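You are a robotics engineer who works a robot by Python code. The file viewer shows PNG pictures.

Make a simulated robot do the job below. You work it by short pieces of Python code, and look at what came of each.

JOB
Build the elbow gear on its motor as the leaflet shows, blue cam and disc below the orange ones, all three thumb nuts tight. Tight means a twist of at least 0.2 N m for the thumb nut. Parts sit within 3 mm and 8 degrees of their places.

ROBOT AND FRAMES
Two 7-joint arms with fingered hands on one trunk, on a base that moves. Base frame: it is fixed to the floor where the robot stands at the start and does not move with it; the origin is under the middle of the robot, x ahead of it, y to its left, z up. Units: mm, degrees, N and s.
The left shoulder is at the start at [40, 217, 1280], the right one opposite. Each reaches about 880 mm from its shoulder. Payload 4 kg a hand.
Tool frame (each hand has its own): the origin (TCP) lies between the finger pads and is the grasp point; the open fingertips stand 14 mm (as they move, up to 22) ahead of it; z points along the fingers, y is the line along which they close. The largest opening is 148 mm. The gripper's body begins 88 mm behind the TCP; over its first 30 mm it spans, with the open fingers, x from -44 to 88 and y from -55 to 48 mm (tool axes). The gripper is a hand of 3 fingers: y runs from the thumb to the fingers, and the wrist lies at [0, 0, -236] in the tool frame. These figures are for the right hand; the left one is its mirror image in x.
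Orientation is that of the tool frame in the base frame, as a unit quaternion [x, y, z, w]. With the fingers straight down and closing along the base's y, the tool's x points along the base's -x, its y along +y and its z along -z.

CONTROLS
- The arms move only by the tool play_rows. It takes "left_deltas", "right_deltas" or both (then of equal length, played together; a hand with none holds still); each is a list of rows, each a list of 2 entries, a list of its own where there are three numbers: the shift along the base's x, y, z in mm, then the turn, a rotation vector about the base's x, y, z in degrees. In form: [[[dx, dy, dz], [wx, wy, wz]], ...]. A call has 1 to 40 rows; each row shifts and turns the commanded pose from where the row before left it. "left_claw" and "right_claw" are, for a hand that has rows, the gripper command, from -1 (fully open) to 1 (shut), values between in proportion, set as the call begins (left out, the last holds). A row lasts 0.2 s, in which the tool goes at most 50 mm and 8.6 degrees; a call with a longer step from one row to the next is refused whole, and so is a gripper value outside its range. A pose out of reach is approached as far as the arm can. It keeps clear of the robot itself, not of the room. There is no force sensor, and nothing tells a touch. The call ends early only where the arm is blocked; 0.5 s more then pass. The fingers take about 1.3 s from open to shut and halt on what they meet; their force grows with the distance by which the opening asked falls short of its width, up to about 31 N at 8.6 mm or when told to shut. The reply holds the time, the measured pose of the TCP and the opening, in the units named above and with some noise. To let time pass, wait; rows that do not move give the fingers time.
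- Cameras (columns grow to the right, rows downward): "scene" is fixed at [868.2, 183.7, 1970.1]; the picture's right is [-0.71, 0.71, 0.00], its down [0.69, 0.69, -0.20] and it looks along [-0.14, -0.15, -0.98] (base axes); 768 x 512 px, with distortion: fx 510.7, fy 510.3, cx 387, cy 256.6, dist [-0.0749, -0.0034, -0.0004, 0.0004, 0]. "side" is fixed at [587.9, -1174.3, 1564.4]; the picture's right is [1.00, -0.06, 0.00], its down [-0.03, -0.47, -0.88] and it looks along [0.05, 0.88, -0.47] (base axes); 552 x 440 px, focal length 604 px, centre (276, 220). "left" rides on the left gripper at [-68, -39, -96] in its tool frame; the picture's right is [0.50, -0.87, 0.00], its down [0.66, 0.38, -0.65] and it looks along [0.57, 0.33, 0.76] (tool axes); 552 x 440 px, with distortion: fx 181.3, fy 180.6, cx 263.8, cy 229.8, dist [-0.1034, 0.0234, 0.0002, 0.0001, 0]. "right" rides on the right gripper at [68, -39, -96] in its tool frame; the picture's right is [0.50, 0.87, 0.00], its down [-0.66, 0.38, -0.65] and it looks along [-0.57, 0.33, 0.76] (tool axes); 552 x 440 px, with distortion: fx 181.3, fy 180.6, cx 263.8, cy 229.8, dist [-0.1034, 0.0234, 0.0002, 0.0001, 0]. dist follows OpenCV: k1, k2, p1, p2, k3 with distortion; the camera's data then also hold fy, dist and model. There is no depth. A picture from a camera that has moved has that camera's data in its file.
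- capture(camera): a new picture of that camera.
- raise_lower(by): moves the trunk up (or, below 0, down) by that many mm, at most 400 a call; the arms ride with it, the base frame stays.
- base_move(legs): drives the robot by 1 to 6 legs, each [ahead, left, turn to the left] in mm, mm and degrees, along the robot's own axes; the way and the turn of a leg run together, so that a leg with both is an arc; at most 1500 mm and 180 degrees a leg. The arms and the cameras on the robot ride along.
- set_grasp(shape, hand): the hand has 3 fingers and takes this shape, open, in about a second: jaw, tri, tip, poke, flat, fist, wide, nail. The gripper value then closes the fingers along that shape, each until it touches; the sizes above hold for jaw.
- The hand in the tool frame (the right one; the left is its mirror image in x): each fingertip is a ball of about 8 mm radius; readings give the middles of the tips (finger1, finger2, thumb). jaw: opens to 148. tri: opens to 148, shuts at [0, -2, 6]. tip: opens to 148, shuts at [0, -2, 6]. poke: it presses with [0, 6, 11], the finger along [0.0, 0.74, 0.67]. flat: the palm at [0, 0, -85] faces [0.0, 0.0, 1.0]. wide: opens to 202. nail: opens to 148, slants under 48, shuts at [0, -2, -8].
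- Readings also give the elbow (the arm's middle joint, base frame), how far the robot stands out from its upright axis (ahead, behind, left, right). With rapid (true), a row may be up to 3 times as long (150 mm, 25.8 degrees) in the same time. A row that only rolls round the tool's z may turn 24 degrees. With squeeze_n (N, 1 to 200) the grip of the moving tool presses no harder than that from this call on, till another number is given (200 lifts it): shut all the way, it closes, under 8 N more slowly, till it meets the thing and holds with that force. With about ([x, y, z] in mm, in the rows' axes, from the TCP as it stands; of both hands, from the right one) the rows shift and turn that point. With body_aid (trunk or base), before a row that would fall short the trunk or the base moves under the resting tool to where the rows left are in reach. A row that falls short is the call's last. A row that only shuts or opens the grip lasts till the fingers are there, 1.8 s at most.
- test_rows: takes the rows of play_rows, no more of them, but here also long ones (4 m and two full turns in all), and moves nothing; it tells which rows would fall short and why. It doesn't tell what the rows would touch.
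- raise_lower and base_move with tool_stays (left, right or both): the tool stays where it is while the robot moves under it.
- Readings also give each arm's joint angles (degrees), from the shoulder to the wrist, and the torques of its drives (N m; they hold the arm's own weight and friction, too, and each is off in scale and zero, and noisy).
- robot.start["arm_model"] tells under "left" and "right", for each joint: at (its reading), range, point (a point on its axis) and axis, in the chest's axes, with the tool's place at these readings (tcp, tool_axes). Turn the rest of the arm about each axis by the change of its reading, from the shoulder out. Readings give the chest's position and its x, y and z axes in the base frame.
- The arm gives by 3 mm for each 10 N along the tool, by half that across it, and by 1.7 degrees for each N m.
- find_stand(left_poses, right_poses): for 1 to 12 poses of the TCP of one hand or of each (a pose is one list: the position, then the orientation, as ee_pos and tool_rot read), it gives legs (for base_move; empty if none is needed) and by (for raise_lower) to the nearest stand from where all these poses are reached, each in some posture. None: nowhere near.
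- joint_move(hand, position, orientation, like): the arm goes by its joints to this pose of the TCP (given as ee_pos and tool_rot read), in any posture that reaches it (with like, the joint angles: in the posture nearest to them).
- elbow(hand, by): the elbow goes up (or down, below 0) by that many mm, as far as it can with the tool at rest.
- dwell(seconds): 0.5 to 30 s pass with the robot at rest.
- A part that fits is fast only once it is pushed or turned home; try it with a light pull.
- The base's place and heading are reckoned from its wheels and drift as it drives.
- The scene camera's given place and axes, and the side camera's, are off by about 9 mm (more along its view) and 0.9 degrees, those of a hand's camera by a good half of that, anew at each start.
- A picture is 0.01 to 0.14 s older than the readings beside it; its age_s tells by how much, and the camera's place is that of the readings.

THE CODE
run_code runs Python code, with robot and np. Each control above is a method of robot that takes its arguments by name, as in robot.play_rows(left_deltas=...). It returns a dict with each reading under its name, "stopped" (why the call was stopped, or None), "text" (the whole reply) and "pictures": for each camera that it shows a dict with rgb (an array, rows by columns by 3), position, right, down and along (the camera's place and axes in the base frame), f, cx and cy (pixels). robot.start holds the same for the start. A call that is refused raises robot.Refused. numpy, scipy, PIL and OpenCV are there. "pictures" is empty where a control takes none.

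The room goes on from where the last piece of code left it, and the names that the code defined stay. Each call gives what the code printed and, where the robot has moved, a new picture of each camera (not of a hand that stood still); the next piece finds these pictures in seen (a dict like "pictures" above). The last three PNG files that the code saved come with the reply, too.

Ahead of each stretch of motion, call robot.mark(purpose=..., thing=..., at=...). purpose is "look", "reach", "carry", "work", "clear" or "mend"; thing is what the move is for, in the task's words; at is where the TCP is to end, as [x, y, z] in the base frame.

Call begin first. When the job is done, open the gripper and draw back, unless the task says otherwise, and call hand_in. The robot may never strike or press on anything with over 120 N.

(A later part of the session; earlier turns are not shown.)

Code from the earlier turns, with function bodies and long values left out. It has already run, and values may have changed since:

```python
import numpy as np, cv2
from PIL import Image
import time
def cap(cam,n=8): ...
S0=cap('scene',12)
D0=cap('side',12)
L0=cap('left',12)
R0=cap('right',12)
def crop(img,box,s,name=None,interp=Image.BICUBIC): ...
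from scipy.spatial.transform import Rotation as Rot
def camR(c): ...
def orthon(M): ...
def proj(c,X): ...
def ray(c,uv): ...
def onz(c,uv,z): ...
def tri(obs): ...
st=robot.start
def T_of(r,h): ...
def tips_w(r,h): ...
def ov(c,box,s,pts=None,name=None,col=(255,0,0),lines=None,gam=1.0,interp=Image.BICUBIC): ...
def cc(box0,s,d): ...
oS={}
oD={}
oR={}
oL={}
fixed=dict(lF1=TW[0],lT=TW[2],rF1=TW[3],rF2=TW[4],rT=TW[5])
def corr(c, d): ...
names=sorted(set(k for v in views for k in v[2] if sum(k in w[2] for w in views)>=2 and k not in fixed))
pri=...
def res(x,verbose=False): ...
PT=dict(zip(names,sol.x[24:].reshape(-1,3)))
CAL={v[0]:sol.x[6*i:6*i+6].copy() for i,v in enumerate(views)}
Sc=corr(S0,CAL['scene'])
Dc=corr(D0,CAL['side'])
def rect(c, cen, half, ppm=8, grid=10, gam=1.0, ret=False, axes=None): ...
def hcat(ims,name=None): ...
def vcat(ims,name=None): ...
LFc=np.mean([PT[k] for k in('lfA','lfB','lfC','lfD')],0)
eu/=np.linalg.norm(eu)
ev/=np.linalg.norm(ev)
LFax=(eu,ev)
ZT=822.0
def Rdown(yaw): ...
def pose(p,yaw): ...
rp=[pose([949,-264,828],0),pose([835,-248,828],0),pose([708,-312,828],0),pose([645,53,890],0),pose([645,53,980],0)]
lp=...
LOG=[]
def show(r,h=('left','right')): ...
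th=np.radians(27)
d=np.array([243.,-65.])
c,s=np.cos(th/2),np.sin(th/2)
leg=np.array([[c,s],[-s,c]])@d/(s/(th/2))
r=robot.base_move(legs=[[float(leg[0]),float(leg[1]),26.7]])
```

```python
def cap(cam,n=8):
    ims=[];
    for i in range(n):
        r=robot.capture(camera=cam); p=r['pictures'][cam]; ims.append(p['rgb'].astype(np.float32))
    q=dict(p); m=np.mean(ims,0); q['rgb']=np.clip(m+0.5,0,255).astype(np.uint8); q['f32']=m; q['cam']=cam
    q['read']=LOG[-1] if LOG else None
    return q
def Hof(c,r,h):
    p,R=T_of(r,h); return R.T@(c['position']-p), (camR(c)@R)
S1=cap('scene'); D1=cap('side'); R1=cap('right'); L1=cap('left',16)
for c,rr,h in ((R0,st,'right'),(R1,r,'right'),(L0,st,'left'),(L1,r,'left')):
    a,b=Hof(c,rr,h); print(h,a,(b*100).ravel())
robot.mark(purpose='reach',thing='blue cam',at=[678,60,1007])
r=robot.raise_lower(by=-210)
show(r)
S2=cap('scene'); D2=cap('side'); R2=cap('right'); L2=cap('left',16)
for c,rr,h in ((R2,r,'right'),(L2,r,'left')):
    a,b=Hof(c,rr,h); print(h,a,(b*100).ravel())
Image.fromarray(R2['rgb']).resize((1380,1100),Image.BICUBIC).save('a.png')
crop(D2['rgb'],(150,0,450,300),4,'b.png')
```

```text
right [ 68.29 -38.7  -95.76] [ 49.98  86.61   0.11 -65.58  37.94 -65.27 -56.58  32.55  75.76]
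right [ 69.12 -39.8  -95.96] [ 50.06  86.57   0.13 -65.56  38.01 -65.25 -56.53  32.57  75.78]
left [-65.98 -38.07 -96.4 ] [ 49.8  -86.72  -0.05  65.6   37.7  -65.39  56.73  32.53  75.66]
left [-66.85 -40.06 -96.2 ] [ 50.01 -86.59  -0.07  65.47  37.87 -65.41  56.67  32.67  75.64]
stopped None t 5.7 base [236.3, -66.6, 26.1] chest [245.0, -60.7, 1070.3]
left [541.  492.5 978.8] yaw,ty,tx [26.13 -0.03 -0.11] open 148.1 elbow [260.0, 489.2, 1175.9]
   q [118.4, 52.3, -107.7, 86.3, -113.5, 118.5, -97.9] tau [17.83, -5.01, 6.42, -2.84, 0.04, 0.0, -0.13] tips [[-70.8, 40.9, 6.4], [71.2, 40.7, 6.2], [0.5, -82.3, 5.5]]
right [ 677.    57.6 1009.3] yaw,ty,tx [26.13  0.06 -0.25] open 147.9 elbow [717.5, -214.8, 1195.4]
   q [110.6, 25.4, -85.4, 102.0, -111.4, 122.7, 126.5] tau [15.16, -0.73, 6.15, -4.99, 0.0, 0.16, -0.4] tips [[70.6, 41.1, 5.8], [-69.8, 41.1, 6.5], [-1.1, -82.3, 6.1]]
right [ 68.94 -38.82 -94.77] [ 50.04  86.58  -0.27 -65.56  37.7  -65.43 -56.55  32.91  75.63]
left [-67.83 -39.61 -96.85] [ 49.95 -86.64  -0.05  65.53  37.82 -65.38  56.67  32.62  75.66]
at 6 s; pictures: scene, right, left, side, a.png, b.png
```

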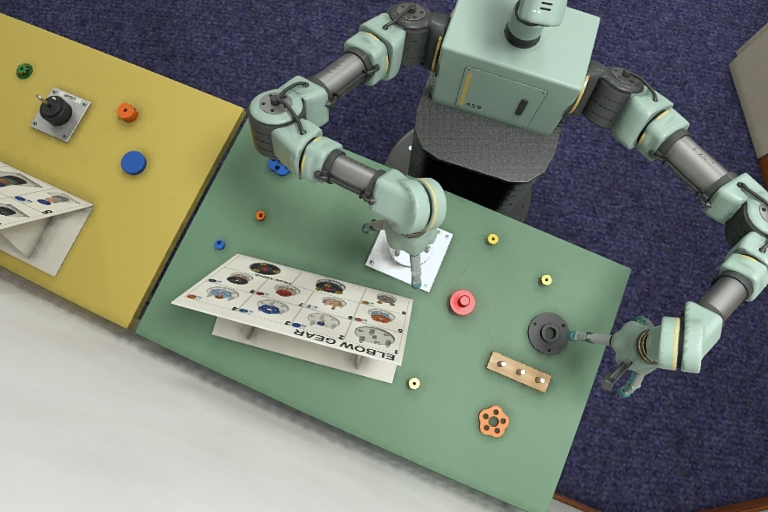

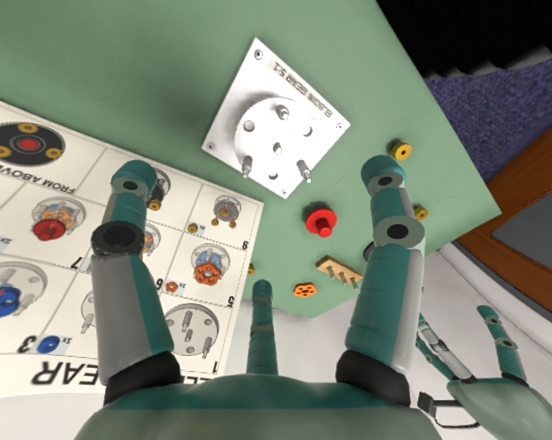

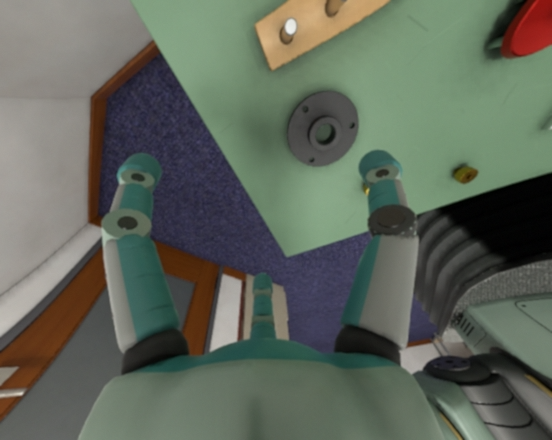

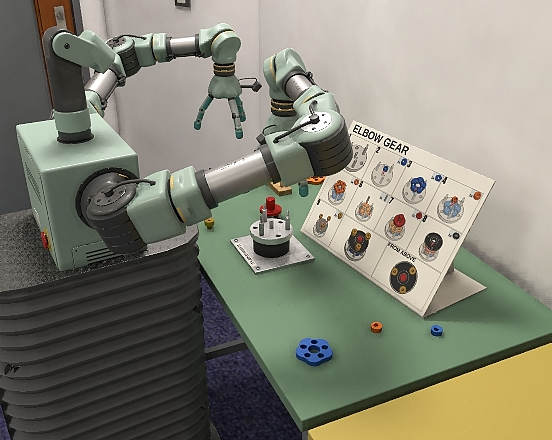

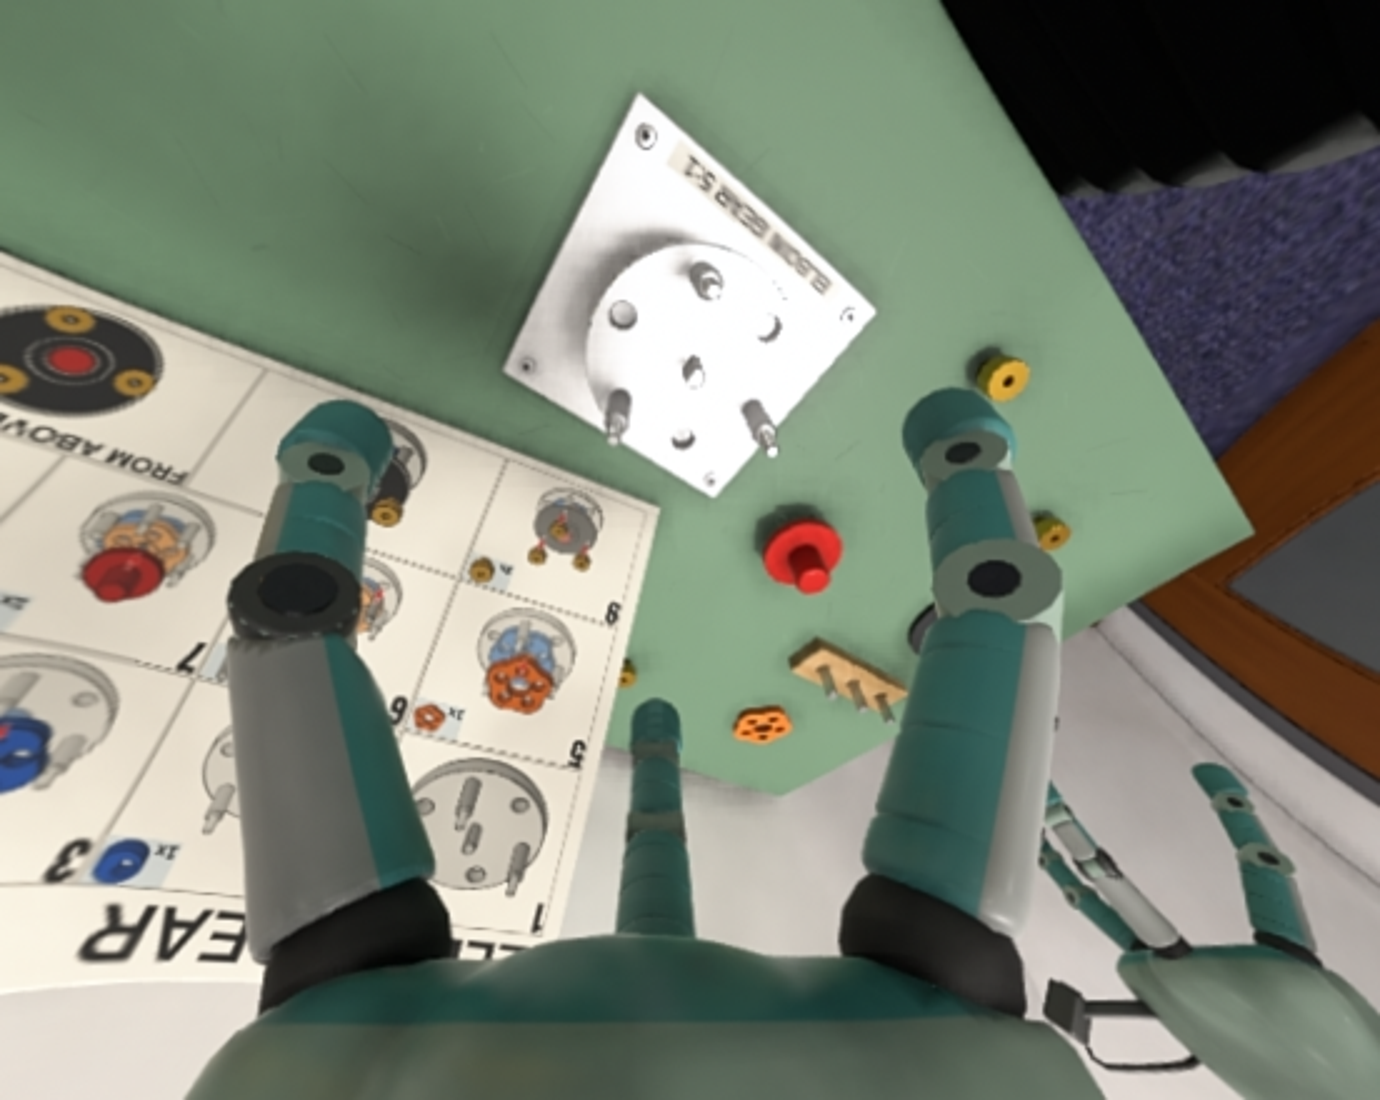

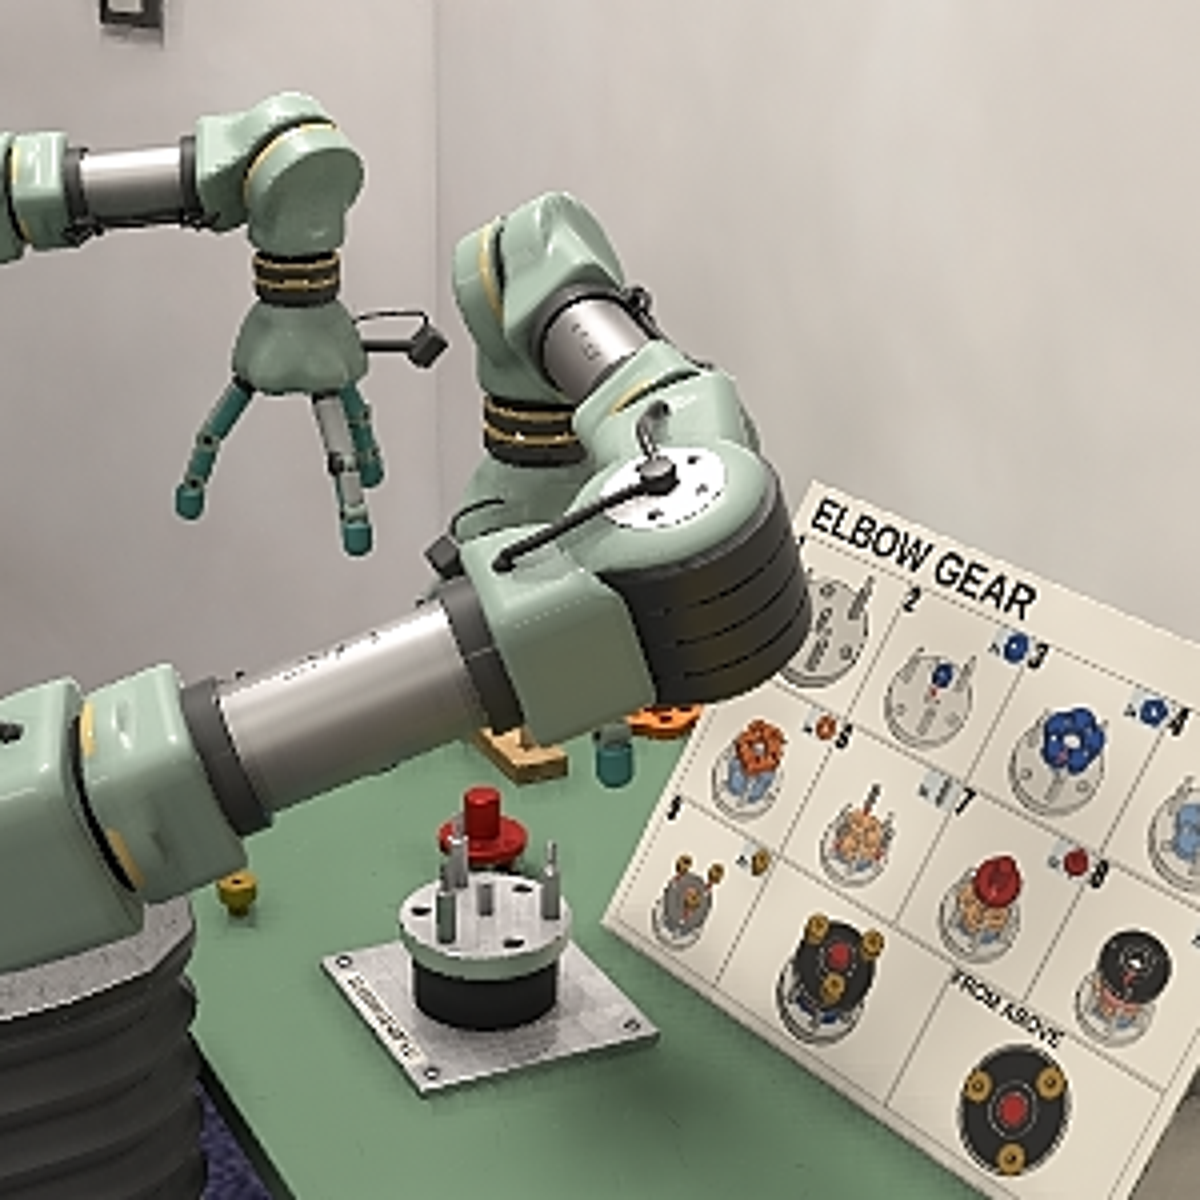

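```python
hcat([ov(R2,(228,90,328,190),7,gam=3),ov(R2,(267,137,289,161),29,gam=3,interp=Image.LANCZOS)],'a.png')
hcat([ov(R2,(160,295,230,365),9).rotate(180),ov(R2,(25,325,85,360),12).rotate(180)],'b.png')
hcat([ov(D2,(261,212,281,236),22,interp=Image.NEAREST),ov(L1,(470,0,552,90),6),ov(S0,(403,235,419,251),26,gam=2)],'c.png')
```

```text
at 6 s; pictures: a.png, b.png, c.png
```

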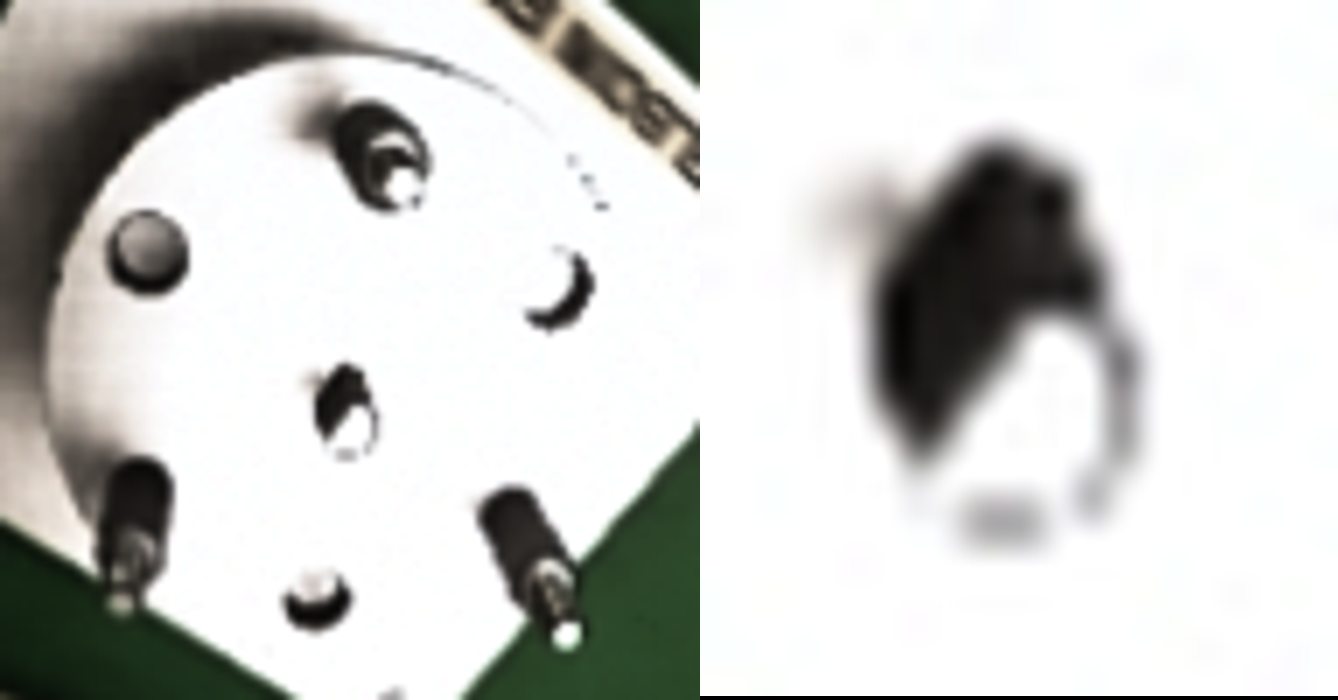

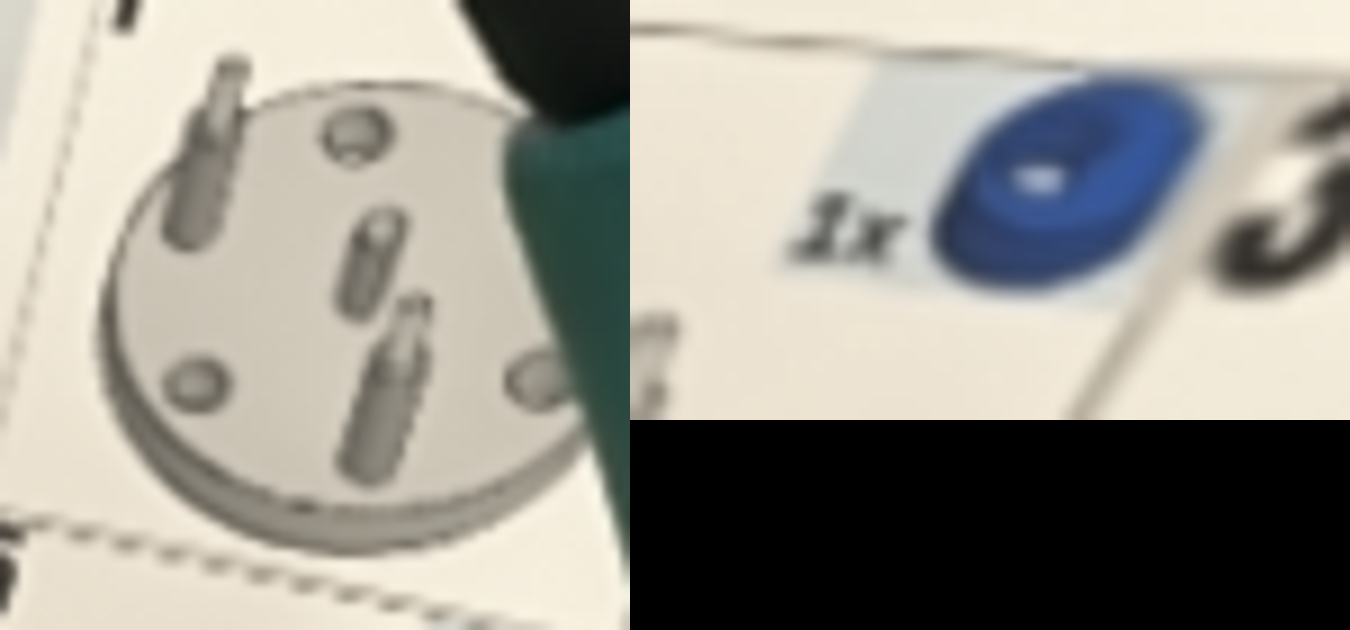

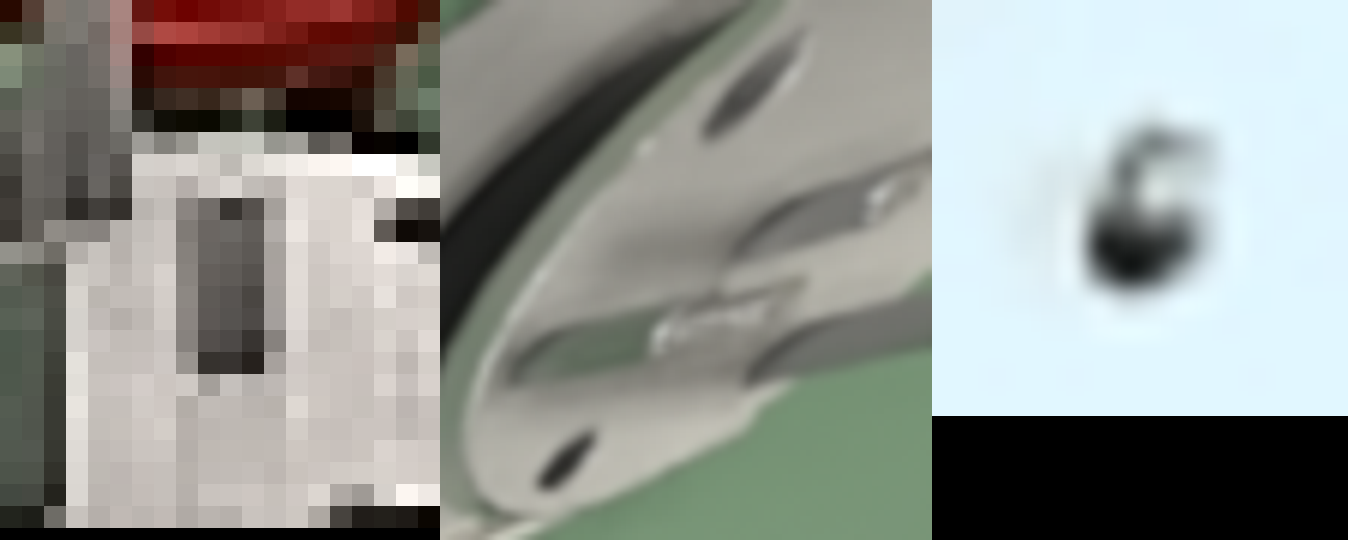

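```python
lib=r'''
import numpy as np, cv2
from scipy.ndimage import map_coordinates, gaussian_filter1d
def circ(c,r,n=60,a0=0,a1=360):
    a=np.radians(np.linspace(a0,a1,n,endpoint=(a1-a0)<360)); c=np.array(c,float)
    return c+np.stack([r*np.cos(a),r*np.sin(a),0*a],1)
def seg(a,b,n=20,m=0.04):
    t=np.linspace(m,1-m,n)[:,None]; return np.array(a)*(1-t)+np.array(b)*t
def uvec(a): return np.array([np.cos(np.radians(a)),np.sin(np.radians(a)),0.])
def azim(v): return float(np.degrees(np.arctan2(v[1],v[0])))
def wrap(a,p=360.): return (a+p/2)%p-p/2
ZV=np.array([0,0,1.])
def cylsil(cpos,c,r,z0,z1,side,n=10):
    d=np.array([cpos[0]-c[0],cpos[1]-c[1],0.]); L=np.linalg.norm(d); a=azim(d)+side*np.degrees(np.arccos(min(1,r/L)))
    p=np.array([c[0],c[1],0.])+r*uvec(a); return seg(p+z0*ZV,p+z1*ZV,n,0)
def sample(img,uv):
    return np.stack([map_coordinates(img[...,k],[uv[...,1]-0.5,uv[...,0]-0.5],order=3,mode='nearest',prefilter=False) for k in range(img.shape[2])],-1)
def spl(c):
    if 'spl' not in c:
        from scipy.ndimage import spline_filter
        c['spl']=np.stack([spline_filter(c['f32'][...,k].astype(float),3) for k in range(3)],-1)
    return c['spl']
def normals(uv,closed):
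    t=(np.roll(uv,-1,0)-np.roll(uv,1,0)) if closed else np.gradient(uv,axis=0)
    t/=np.linalg.norm(t,axis=1,keepdims=True)+1e-12
    return np.stack([-t[:,1],t[:,0]],1)   # outward for curves that run anticlockwise seen from above
def findedge(c,uv,nn,w,rng=2.0,thr=8,chk=None):
    # w: colour weights; looks for the strongest FALL of w.rgb along the normal (w None: any change)
    s=np.arange(-rng-1.5,rng+1.51,0.1); P=uv[:,None,:]+s[None,:,None]*nn[:,None,:]
    col=sample(spl(c),P); g=gaussian_filter1d(col,4,axis=1,order=1,mode='nearest')*10
    g=np.linalg.norm(g,axis=2)/1.7 if w is None else -(g@np.array(w,float))
    g2=g[:,15:-15]; k=g2.argmax(1)+15; i=np.arange(len(uv))
    ok=(k>15)&(k<len(s)-16)&(g[i,k]>thr)
    a,b,d=g[i,k-1],g[i,k],g[i,k+1]; off=s[k]+0.1*0.5*(a-d)/(a-2*b+d-1e-12)
    H,W=c['rgb'].shape[:2]; e=uv+off[:,None]*nn
    ok&=(e[:,0]>2)&(e[:,0]<W-2)&(e[:,1]>2)&(e[:,1]<H-2)
    if chk is not None:
        ok&=chk(sample(spl(c),e-1.8*nn),sample(spl(c),e+1.8*nn))
    return e,ok
def isgreen(p): return (p[:,1]>p[:,0]*1.12)&(p[:,1]>p[:,2]*1.1)&(p[:,0]>0.55*p[:,1])&(p[:,1]>45)
def isgrey(p): return (p.max(1)-p.min(1)<0.14*p.max(1))
def isblue(p): return (p[:,2]>1.25*p[:,1])&(p[:,2]>1.4*p[:,0])
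def isorange(p): return (p[:,0]>1.2*p[:,1])&(p[:,0]>1.5*p[:,2])
def isteal(p): return (p[:,1]>1.45*p[:,0])&(p[:,2]>1.35*p[:,0])&(p[:,2]<1.2*p[:,1])
LUM=(0.3,0.5,0.2); NLUM=(-0.3,-0.5,-0.2)
'''
open('lib.py','w').write(lib); exec(lib)
def corr(c,d):
    spl(c) if 'f32' in c else None
    q={k:v for k,v in c.items() if k not in('all','r')}
    R=orthon(camR(c)); q['position']=c['position']+R.T@d[:3]
    Rn=(R.T@Rot.from_rotvec(np.radians(d[3:6])).as_matrix()).T
    q['right'],q['down'],q['along']=Rn
    return q
allp=np.array([PT[k] for k in names])
hcat([ov(corr(R1,CAL['right']),(200,40,380,260),4,proj(corr(R1,CAL['right']),allp)),ov(corr(R2,CAL['right']),(190,25,430,310),3,proj(corr(R2,CAL['right']),allp))],'a.png')
vcat([ov(L1,(240,0,552,170),4,proj(corr(L1,CAL['left']),allp)),ov(L2,(240,0,552,200),4,proj(corr(L2,CAL['left']),allp))],'b.png')
ov(R1,(0,10,280,280),4,proj(corr(R1,CAL['right']),allp),'c.png')
```

```text
at 6 s; pictures: a.png, b.png, c.png
```

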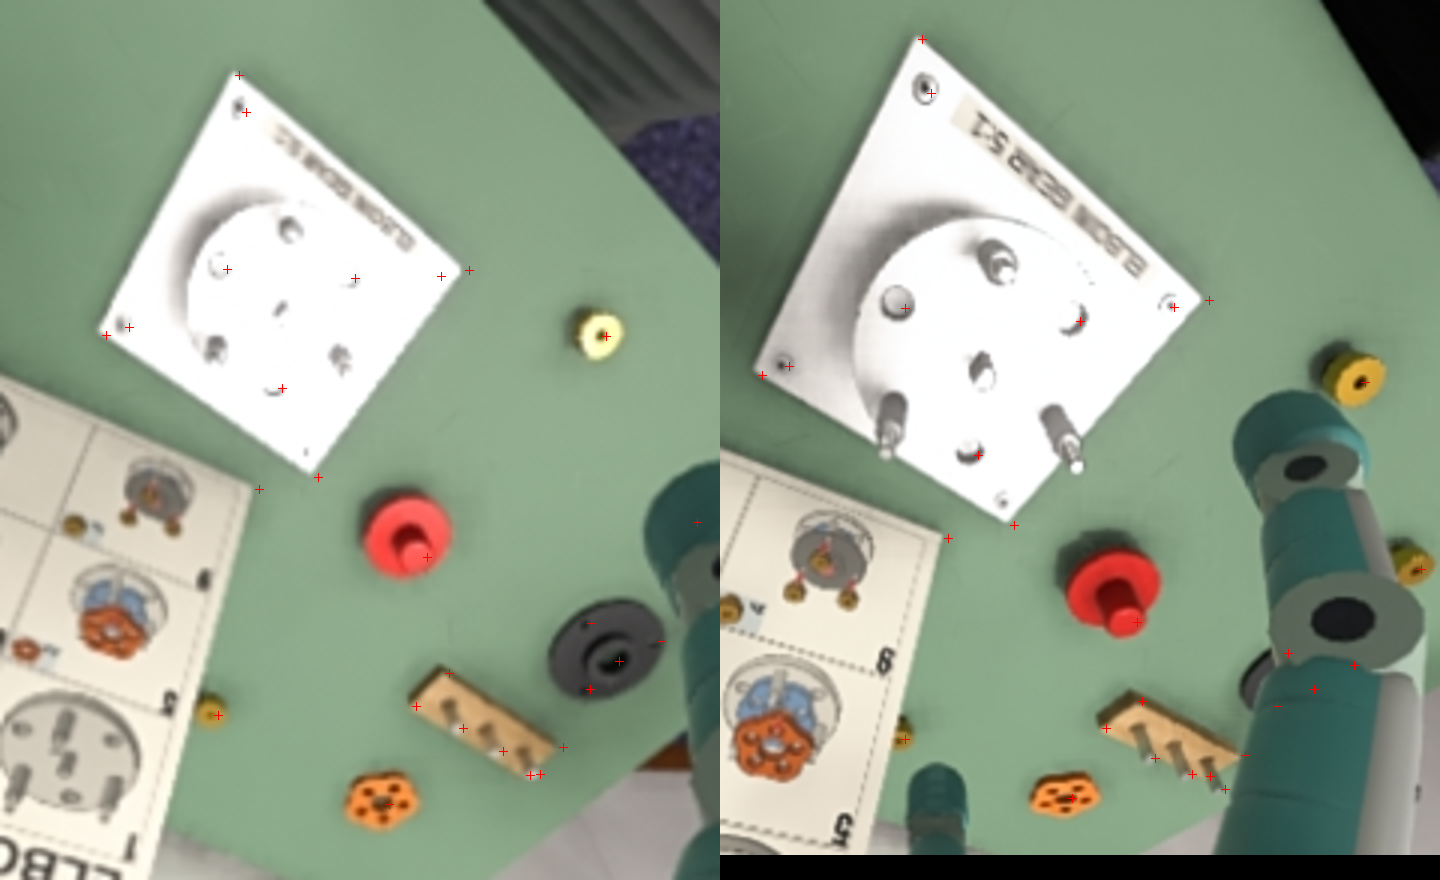

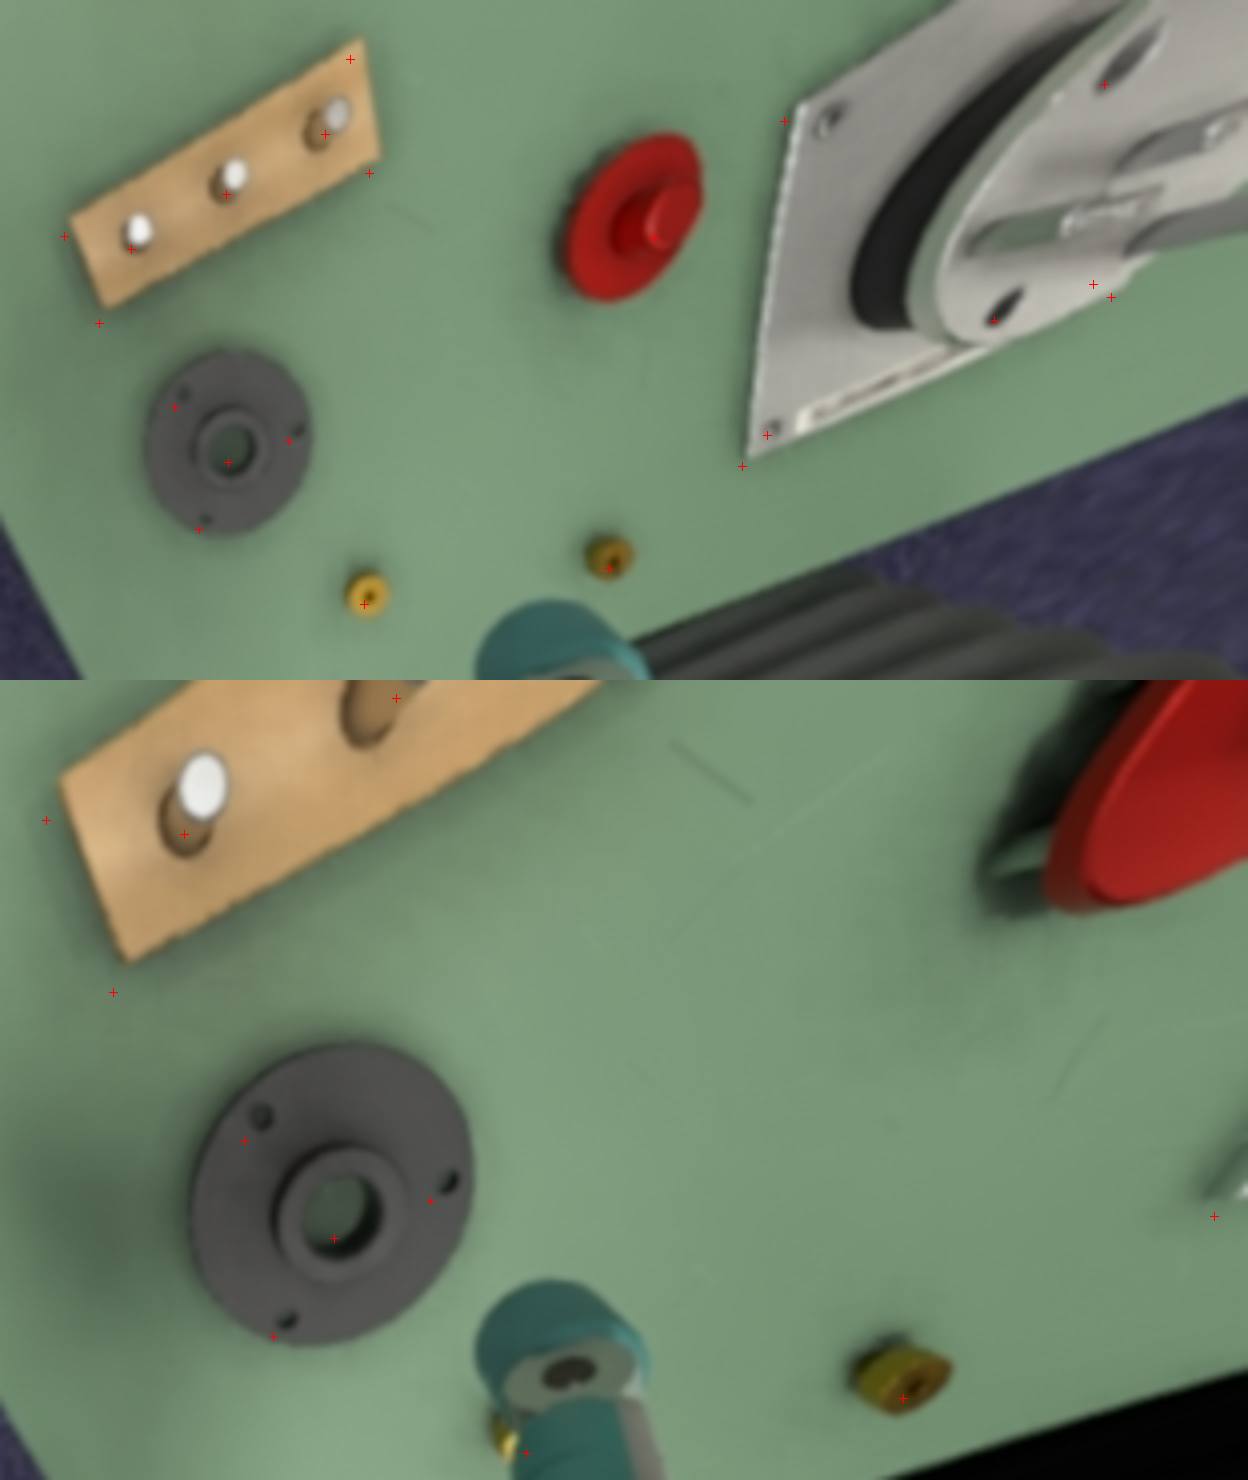

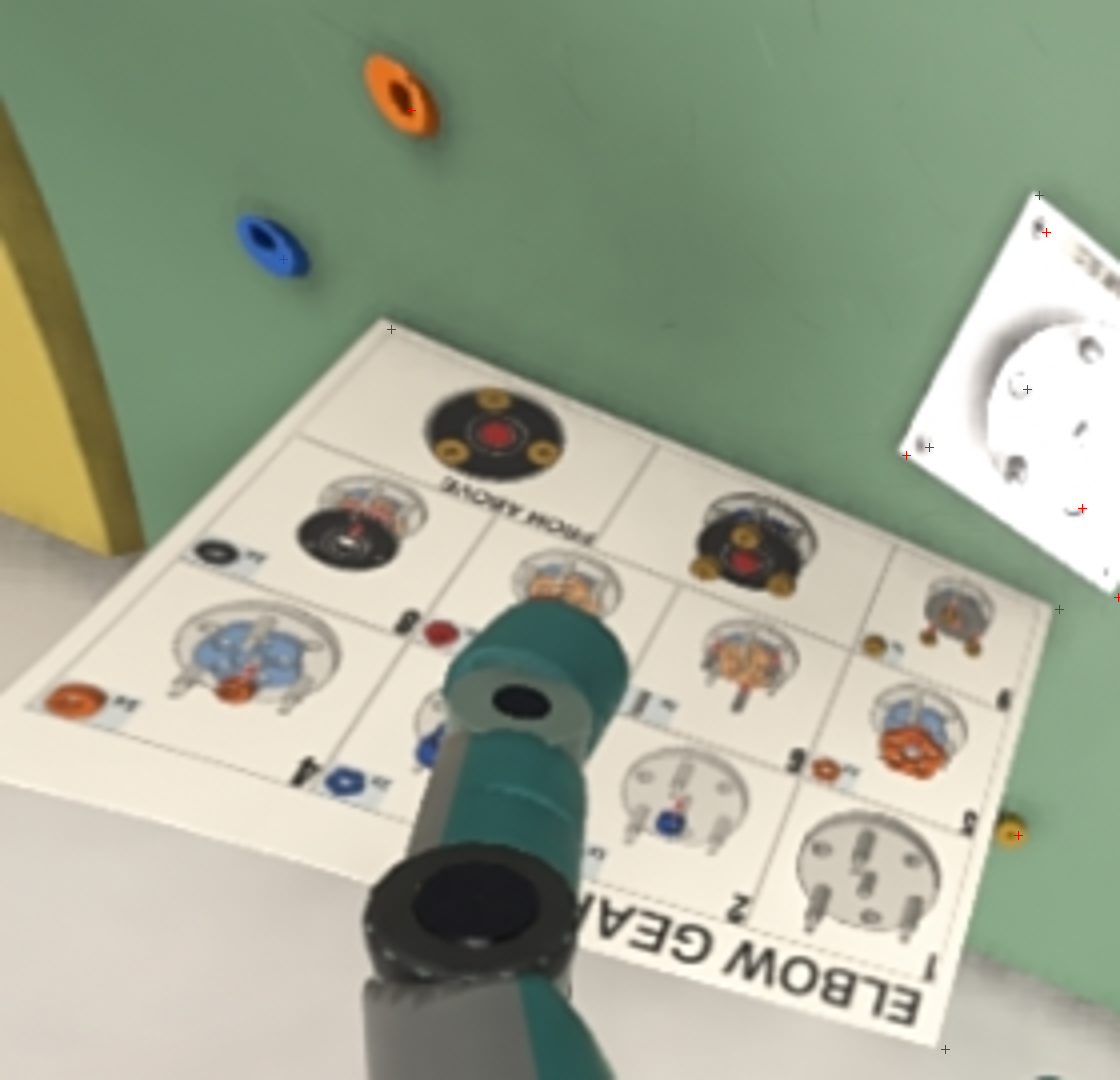

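```python
lib2=r'''
from scipy.optimize import least_squares
from scipy.spatial.transform import Rotation as Rot
class Prob:
    def __init__(s): s.P={}; s.pri={}; s.terms={}
    def par(s,k,v,sig=None,mean=None):
        s.P[k]=np.atleast_1d(np.array(v,float)).copy()
        if sig is not None: s.pri[k]=(s.P[k].copy() if mean is None else np.array(mean,float),np.array(sig,float)*np.ones(len(s.P[k])))
    def term(s,name,keys,fn): s.terms[name]=(list(keys),fn)
    def solve(s,free=None,it=6,k=2.0,only=None):
        terms={n:t for n,t in s.terms.items() if only is None or only(n)}
        free=[f for f in (free or s.P) if f in s.P]; idx={}; n=0
        for f in free: idx[f]=n; n+=len(s.P[f])
        for _ in range(it):
            A=np.eye(n)*1e-6; b=np.zeros(n); cost=0
            for f in free:
                if f in s.pri:
                    m,sg=s.pri[f]; i=idx[f]+np.arange(len(m)); A[i,i]+=1/sg**2; b[i]+=(s.P[f]-m)/sg**2
            for name,(keys,fn) in terms.items():
                ks=[q for q in dict.fromkeys(keys) if q in idx]
                if not ks: continue
                r=fn(s.P)
                if len(r)==0: continue
                J=[];I=[]
                for q in ks:
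                    for j in range(len(s.P[q])):
                        s.P[q][j]+=1e-3; J.append((fn(s.P)-r)/1e-3); s.P[q][j]-=1e-3; I.append(idx[q]+j)
                J=np.array(J); w=1/np.sqrt(1+(r/k)**2); A[np.ix_(I,I)]+=(J*w)@J.T; b[I]+=(J*w)@r; cost+=(w*r*r).sum()
            dx=-np.linalg.solve(A,b)
            for f in free: s.P[f]+=dx[idx[f]:idx[f]+len(s.P[f])]
            if np.abs(dx).max()<2e-3: break
        C=np.sqrt(np.diag(np.linalg.inv(A))); s.sd={f:C[idx[f]:idx[f]+len(s.P[f])] for f in free}
        return cost
def epochT(e):  # reckoned frame of that epoch -> world; turn about the motor's surroundings
    R=Rot.from_euler('z',e[2],degrees=True).as_matrix(); o=np.array([645.,53,0]); return R,o-R@o+np.array([e[0],e[1],0])
VIEWS={}
def addview(name,c,ep):
    spl(c); c['ep']=ep; c['name']=name; c['R']=orthon(camR(c)); VIEWS[name]=c
    if c['cam'] in('left','right'): B.par('v_'+name,np.zeros(6),VSIG)
def vkeys(name):
    c=VIEWS[name]; return ['he_'+c['cam'],'ep%d'%c['ep']]+(['v_'+name] if c['cam'] in('left','right') else [])
def camof(name,P=None):
    P=P or B.P; c=VIEWS[name]; d=P['he_'+c['cam']]+(P['v_'+name] if 'v_'+name in P else 0)
    R=c['R']; pos=c['position']+R.T@d[:3]; Rn=R.T@Rot.from_rotvec(np.radians(d[3:6])).as_matrix()
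    Re,te=epochT(P['ep%d'%c['ep']]); q=dict(c); q['position']=Re@pos+te
    q['right'],q['down'],q['along']=(Re@Rn).T
    return q
def addpts(name,obs,sig=0.3):
    for k,uv in obs.items():
        if 'p_'+k not in B.P: continue
        B.term(('pt',name,k),vkeys(name)+['p_'+k],lambda P,name=name,k=k,uv=np.array(uv):(proj(camof(name,P),P['p_'+k])[0]-uv)/sig)
'''
open('lib2.py','w').write(lib2); exec(lib2)
B=Prob(); VSIG=[0.5,0.5,0.5,0.08,0.08,0.08]
for k in CAL: B.par('he_'+k,CAL[k],pri[k],np.zeros(6))
B.par('ep0',[0,0,0],[10,10,1]); B.par('ep1',[0,0,0],[1e-3]*3)
for k in names: B.par('p_'+k,PT[k])
B.par('p_sC',PT['sB']+PT['sD']-PT['sA'])
for c,n in ((S0,'scene'),(D0,'side'),(R0,'right'),(L0,'left')):
    c['cam']=n; c['f32']=c['f32'].astype(np.float32); c['read']={k:v for k,v in st.items() if k!='pictures'}; c.pop('all',None); c.pop('r',None)
for n in ('S0','D0','R0','L0'): addview(n,globals()[n],0)
for n in ('R1','L1','R2','L2'): addview(n,globals()[n],1)
addpts('S0',oS); addpts('D0',oD); addpts('R0',oR); addpts('L0',oL)
for n,o in (('S0',oS),('D0',oD)):
    for k in fixed:
        B.term(('tip',n,k),vkeys(n),lambda P,n=n,k=k,uv=np.array(o[k]):(proj(camof(n,P),epochT(P['ep0'])[0]@fixed[k]+epochT(P['ep0'])[1])[0]-uv)/1.0)
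addpts('R1',cc((200,40),4,dict(A=(233,70),B=(463,270),C=(311,476),D=(98,329),sA=(238,106),sD=(121,323),n1=(600,335),red=(414,554),hub=(613,661),c1=(585,624),n3=(211,714),od=(382,803),lfA=(251,486))))
addpts('R1',cc((0,10),4,dict(oc=(396,94),bc=(266,245),lfC=(383,318),lfB=(937,1046))),0.6)
addpts('R2',cc((190,25),3,dict(A=(198,35),B=(484,299),C=(288,523),D=(33,369),sA=(205,88),sB=(450,304),sD=(62,364),sC=(282,501),h1=(178,302),h2=(351,317),h3=(250,451),n1=(641,383),red=(405,622),lfA=(221,534),od=(344,797),n2=(699,568))))
addpts('L1',cc((240,0),4,dict(p3=(139,230),p2=(235,174),p1=(337,115),w3=(68,219),w2=(106,310),w1=(381,158),w4=(362,38),hub=(229,450),c3=(183,393),c1=(298,430),c2=(206,520),n2=(369,596),n1=(614,560),red=(674,213),B=(748,459),C=(797,104),sB=(773,428),sC=(829,120),h3=(1126,61),h2=(1006,306))),0.4)
addpts('L2',cc((240,0),4,dict(p3=(204,105),w3=(58,98),w2=(128,285),c3=(261,436),c1=(448,502),c2=(287,641),hub=(343,537),n1=(913,704))),0.4)
for grp in (['A','B','C','D'],['sA','sB','sC','sD'],['h1','h2','h3'],['n1','n2','n3'],['p1','p2','p3'],['w1','w2','w3','w4'],['od','bd'],['oc','bc'],['c1','c2','c3'],['lfA','lfC'],['lfB','lfD']):
    ks=['p_'+k for k in grp]
    B.term(('lev',grp[0]),ks,lambda P,ks=ks:(np.array([P[k][2] for k in ks])-np.mean([P[k][2] for k in ks]))/0.1)
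t=time.time(); print(B.solve(it=12),time.time()-t)
for k in B.P: print(k,B.P[k],B.sd[k] if not k.startswith('p_') else '')
print({n[1:]:np.round(t[1](B.P),1).tolist() for n,t in B.terms.items() if np.abs(t[1](B.P)).max()>2})
```

```text
180.55820884186917 3.5702855587005615
he_scene [ 1.79  1.2  -6.66 -0.29  0.61 -0.13] [2.   2.52 1.83 0.15 0.12 0.11]
he_side [ 3.57  0.84  7.01 -0.03 -0.43 -0.55] [2.4  1.69 2.98 0.07 0.1  0.11]
he_right [ 2.65 -4.84 -2.3  -0.31 -0.09  0.88] [1.18 1.24 0.99 0.1  0.12 0.11]
he_left [-0.18  1.56 -6.74  0.12  0.42  0.83] [1.33 1.18 1.42 0.16 0.12 0.12]
ep0 [ 2.98 -3.9  -0.45] [0.96 0.93 0.08]
ep1 [-0.  0.  0.] [0. 0. 0.]
p_A [608.01 -50.   827.59] 
p_B [550.46  97.34 827.65] 
p_C [688.73 152.01 827.61] 
p_D [745.7    3.13 827.62] 
p_bc [ 949.15 -269.67  830.91] 
p_bd [ 707.71 -316.06  830.39] 
p_c1 [572.41 371.19 827.82] 
p_c2 [528.76 420.93 827.82] 
p_c3 [593.74 433.89 827.82] 
p_h1 [661.45  14.18 881.81] 
p_h2 [610.71  54.87 881.8 ] 
p_h3 [671.65  79.09 881.8 ] 
p_hub [565.52 408.39 838.65] 
p_lfA [725.7  136.14 826.76] 
p_lfB [ 854.98  212.21 1085.1 ] 
p_lfC [ 935.84 -224.44  826.78] 
p_lfD [1064.66 -151.2  1085.09] 
p_n1 [498.18 170.99 841.6 ] 
p_n2 [481.78 321.98 841.6 ] 
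p_n3 [857.2  266.69 841.59] 
p_oc [ 835.74 -253.78  830.92] 
p_od [794.95 448.05 830.38] 
p_p1 [694.28 373.28 867.53] 
p_p2 [677.75 414.96 867.53] 
p_p3 [661.64 457.21 867.53] 
p_red [654.8  220.37 873.54] 
p_sA [614.57 -35.91 828.86] 
p_sB [565.56  90.32 828.87] 
p_sD [731.68   9.01 828.87] 
p_w1 [684.69 342.73 835.2 ] 
p_w2 [633.98 472.94 835.2 ] 
p_w3 [671.2  487.67 835.21] 
p_w4 [721.5  357.02 835.22] 
p_sC [682.88 135.51 828.87] 
v_R0 [ 0.23 -0.25 -0.09  0.02  0.03  0.03] [0.47 0.47 0.45 0.07 0.06 0.07]
v_L0 [-0.01 -0.1  -0.15  0.01 -0.04 -0.  ] [0.47 0.46 0.46 0.07 0.07 0.07]
v_R1 [ 0.18  0.1   0.21 -0.03  0.01  0.06] [0.44 0.44 0.43 0.06 0.06 0.06]
v_L1 [-0.09  0.03  0.06  0.01  0.01  0.02] [0.43 0.45 0.45 0.07 0.06 0.07]
v_R2 [-0.3  -0.04 -0.15 -0.01 -0.05 -0.05] [0.43 0.45 0.42 0.07 0.06 0.06]
v_L2 [ 0.09  0.13 -0.02 -0.01  0.05  0.03] [0.44 0.45 0.45 0.07 0.07 0.07]
{('D0', 'red'): [-0.1, 2.5], ('R0', 'n3'): [1.0, 2.5], ('R0', 'lfA'): [0.2, -2.8], ('L0', 'red'): [0.2, -13.5], ('S0', 'lT'): [0.6, 2.0], ('R2', 'n2'): [-2.9, 2.2], ('L1', 'hub'): [2.0, 0.1]}
at 6 s; pictures: none, as the robot has not moved
```

```python
B.terms.pop(('pt','L0','red')); B.terms.pop(('pt','R2','n2')); B.solve(it=6)
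lib3=r'''
def yaw_of(R): return float((R*Rdown(0).inv()).as_euler('zyx',degrees=True)[0])
def claw_of(w): return float(np.clip(1-w/74.,-1,1))
def mkrows(hand,pts,yaw=None,step=35.,ang=7.5,tilt=None,ease=True,yspan=(0,1),nmin=1):
    """smooth path (corner-cut polyline) from the commanded pose through pts; yaw is absolute and unwrapped"""
    p0,y0,t0=CMD[hand]; y1=y0 if yaw is None else yaw; t1=t0 if tilt is None else np.array(tilt,float)
    Q=np.array([p0]+[np.array(p,float) for p in pts])
    if len(Q)>2:
        for _ in range(4):
            N=[Q[0]]
            for i in range(len(Q)-1):
                if i>0: N.append(.75*Q[i]+.25*Q[i+1])
                if i<len(Q)-2: N.append(.25*Q[i]+.75*Q[i+1])
            Q=np.array(N+[Q[-1]])
    L=np.r_[0,np.cumsum(np.linalg.norm(np.diff(Q,axis=0),axis=1)+1e-9)]
    for n in range(nmin,200):
        t=np.arange(n+1)/n
        s=(0.45*t+0.55*(1-np.cos(np.pi*t))/2) if ease and n>2 else t
        X=np.stack([np.interp(s*L[-1],L,Q[:,k]) for k in range(3)],1)
        u=np.clip((t-yspan[0])/(yspan[1]-yspan[0]),0,1); u=(0.7*u+0.3*(1-np.cos(np.pi*u))/2) if ease else u
        Rs=[Rot.from_rotvec(np.radians(t0+(t1-t0)*w))*Rdown(y0+(y1-y0)*w) for w in u]
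        dr=np.array([(Rs[i+1]*Rs[i].inv()).as_rotvec(degrees=True) for i in range(n)]); dx=np.diff(X,axis=0)
        if np.linalg.norm(dx,axis=1).max()<=step and np.abs(np.diff(u)).max()*abs(y1-y0)<=ang and np.linalg.norm(dr,axis=1).max()<=ang: break
    return [[[float(v) for v in a],[float(v) for v in b]] for a,b in zip(dx,dr)],(Q[-1].copy(),y1,t1)
def test(hand,pts,yaw=None,**k):
    rows,_=mkrows(hand,pts,yaw,**k); r=robot.test_rows(**{hand+'_deltas':rows}); print(len(rows),r['text'])
ZR=[[0,0,0],[0,0,0]]
def go(hand,pts,yaw=None,w=None,squeeze=None,pad=0,pre=0,**k):
    rows,end=mkrows(hand,pts,yaw,**k); rows=[ZR]*pre+rows+[ZR]*pad
    return play(hand,rows,end,w,squeeze)
def play(hand,rows,end,w=None,squeeze=None):
    a={hand+'_deltas':rows}
    if w is not None: a[hand+'_claw']=claw_of(w)
    if squeeze is not None: a['squeeze_n']=squeeze
    r=robot.play_rows(**a); CMD[hand]=end
    show(r,hand); print('   rows',len(rows),'cmd',end[0],end[1],'meas-cmd',np.array(r[hand+'_ee_pos'])-end[0])
    if r.get('stopped'): print('!!!',r['text'][:600])
    LOG[-1]['cmd']={h:CMD[h] for h in CMD}
    return r
def grip(hand,w,squeeze=None): return play(hand,[ZR],CMD[hand],w,squeeze)
HN={'right':(np.array([68.,-39.26,-96]),), 'left':(np.array([-68.,-39.26,-96]),)}
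def Hnom(h):
    s=1 if h=='right' else -1; p=np.array([68.*s,-39.26,-96]); el=np.arctan2(0.6535,0.7569)
    rad=np.array([s*np.cos(np.radians(30)),-0.5,0]); al=-rad*np.sin(el)+ZV*np.cos(el); dn=-rad*np.cos(el)-ZV*np.sin(el)
    return p,np.array([np.cross(dn,al),dn,al])
def toolof(name,P=None):
    """tool pose in the world, from the picture's camera data (with its fitted noise)"""
    P=P or B.P; c=VIEWS[name]; d=P['v_'+name]; R=c['R']; pos=c['position']+R.T@d[:3]; Rn=R.T@Rot.from_rotvec(np.radians(d[3:6])).as_matrix()
    Re,te=epochT(P['ep%d'%c['ep']]); pos=Re@pos+te; Rn=Re@Rn
    hp,hR=Hnom(c['cam']); Rt=Rn@hR
    return pos-Rt@hp,Rt
def ypr(R): return (Rot.from_matrix(R)*Rdown(0).inv()).as_euler('zyx',degrees=True)
EP=1
def snap(name,cam,n=None):
    c=cap(cam,n or (20 if cam=='left' else 8)); addview(name,c,EP if cam in('left','right') else 0)
    if cam in('left','right'):
        p,R=toolof(name); print(name,'tool from camera',p,ypr(R),'-cmd',p-CMD[cam][0])
    return c
'''
open('lib3.py','w').write(lib3); exec(lib3)
print(Hnom('right'),Hnom('left'))
for n in ('R1','R2','L1','L2'): print(n,toolof(n)[0],ypr(toolof(n)[1]))
CMD={'right':(np.array([677.3,58.5,1008.3]),26.13,np.zeros(3)),'left':(np.array([541.5,493,978.5]),26.13,np.zeros(3))}
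bc=B.P['p_bc']; print(bc)
test('right',[[800,-130,990],[bc[0],bc[1],930],[bc[0],bc[1],872]],138,step=40,ang=8,yspan=(0,0.85))
```

```text
(array([ 68.  , -39.26, -96.  ]), array([[ 0.5 ,  0.87, -0.  ],
       [-0.66,  0.38, -0.65],
       [-0.57,  0.33,  0.76]])) (array([-68.  , -39.26, -96.  ]), array([[ 0.5 , -0.87,  0.  ],
       [ 0.66,  0.38, -0.65],
       [ 0.57,  0.33,  0.76]]))
R1 [ 677.01   58.71 1217.1 ] [26.11  0.21 -0.22]
R2 [ 675.89   57.53 1008.25] [26.19  0.11 -0.14]
L1 [ 541.69  492.43 1188.39] [26.12  0.13 -0.19]
L2 [540.92 491.76 979.84] [26.17  0.01 -0.2 ]
[ 948.62 -269.72  830.67]
20 every row is in reach
right fingertips at the last pose, as now bent (base frame): [[973.0, -349.0, 867.0], [868.0, -254.0, 867.0], [1003.0, -210.0, 867.0]]
at 6 s; pictures: scene, side
```

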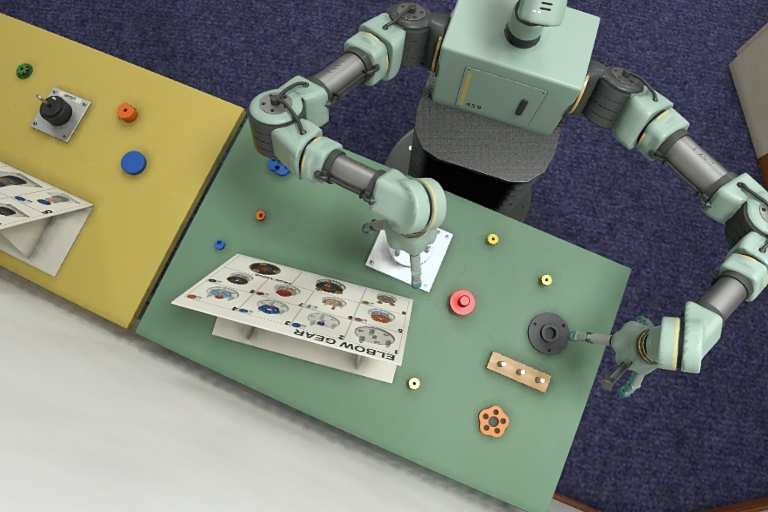

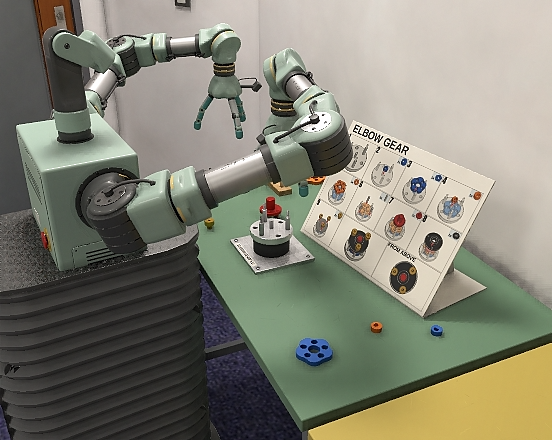

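```python
robot.mark(purpose='reach',thing='blue cam',at=[948.6,-269.7,833])
r=go('right',[[800,-130,990],[bc[0],bc[1],930],[bc[0],bc[1],868]],138,w=34,step=40,ang=8,yspan=(0,0.85))
R3=snap('R3','right'); D3=snap('D3','side'); S3=snap('S3','scene')
c=camof('R3'); ov(R3,(130,90,400,350),4,proj(c,[B.P['p_'+k] for k in('bc','oc','bd','lfC','A','D','B')]),'a.png')
hcat([ov(D3,(370,200,510,360),6),ov(S3,(140,160,280,320),5)],'b.png')
hcat([rect(c,B.P['p_bc'],16,22,5),rect(camof('R2'),(647.9,49.4,901),12,29,5,gam=3)],'c.png')
```

```text
stopped None t 10.9 base [236.3, -66.6, 26.1] chest [245.5, -61.7, 1068.7]
right [ 949.4 -270.5  869.5] yaw,ty,tx [137.95  -0.08   0.21] open 35.1 elbow [696.4, -402.6, 1122.2]
   q [107.5, 56.1, -114.7, 66.4, -108.8, 101.8, -45.9] tau [14.17, -5.11, 5.93, -3.16, -0.13, 0.18, -0.37] tips [[23.0, 12.0, 5.6], [-21.0, 13.4, 5.9], [-0.9, -24.6, 6.4]]
   rows 20 cmd [ 948.62 -269.72  868.  ] 138 meas-cmd [ 0.78 -0.78  1.5 ]
R3 tool from camera [ 947.02 -269.77  869.95] [137.94  -0.12   0.07] -cmd [-1.59 -0.05  1.95]
at 11 s; pictures: scene, right, side, a.png, b.png, c.png
```

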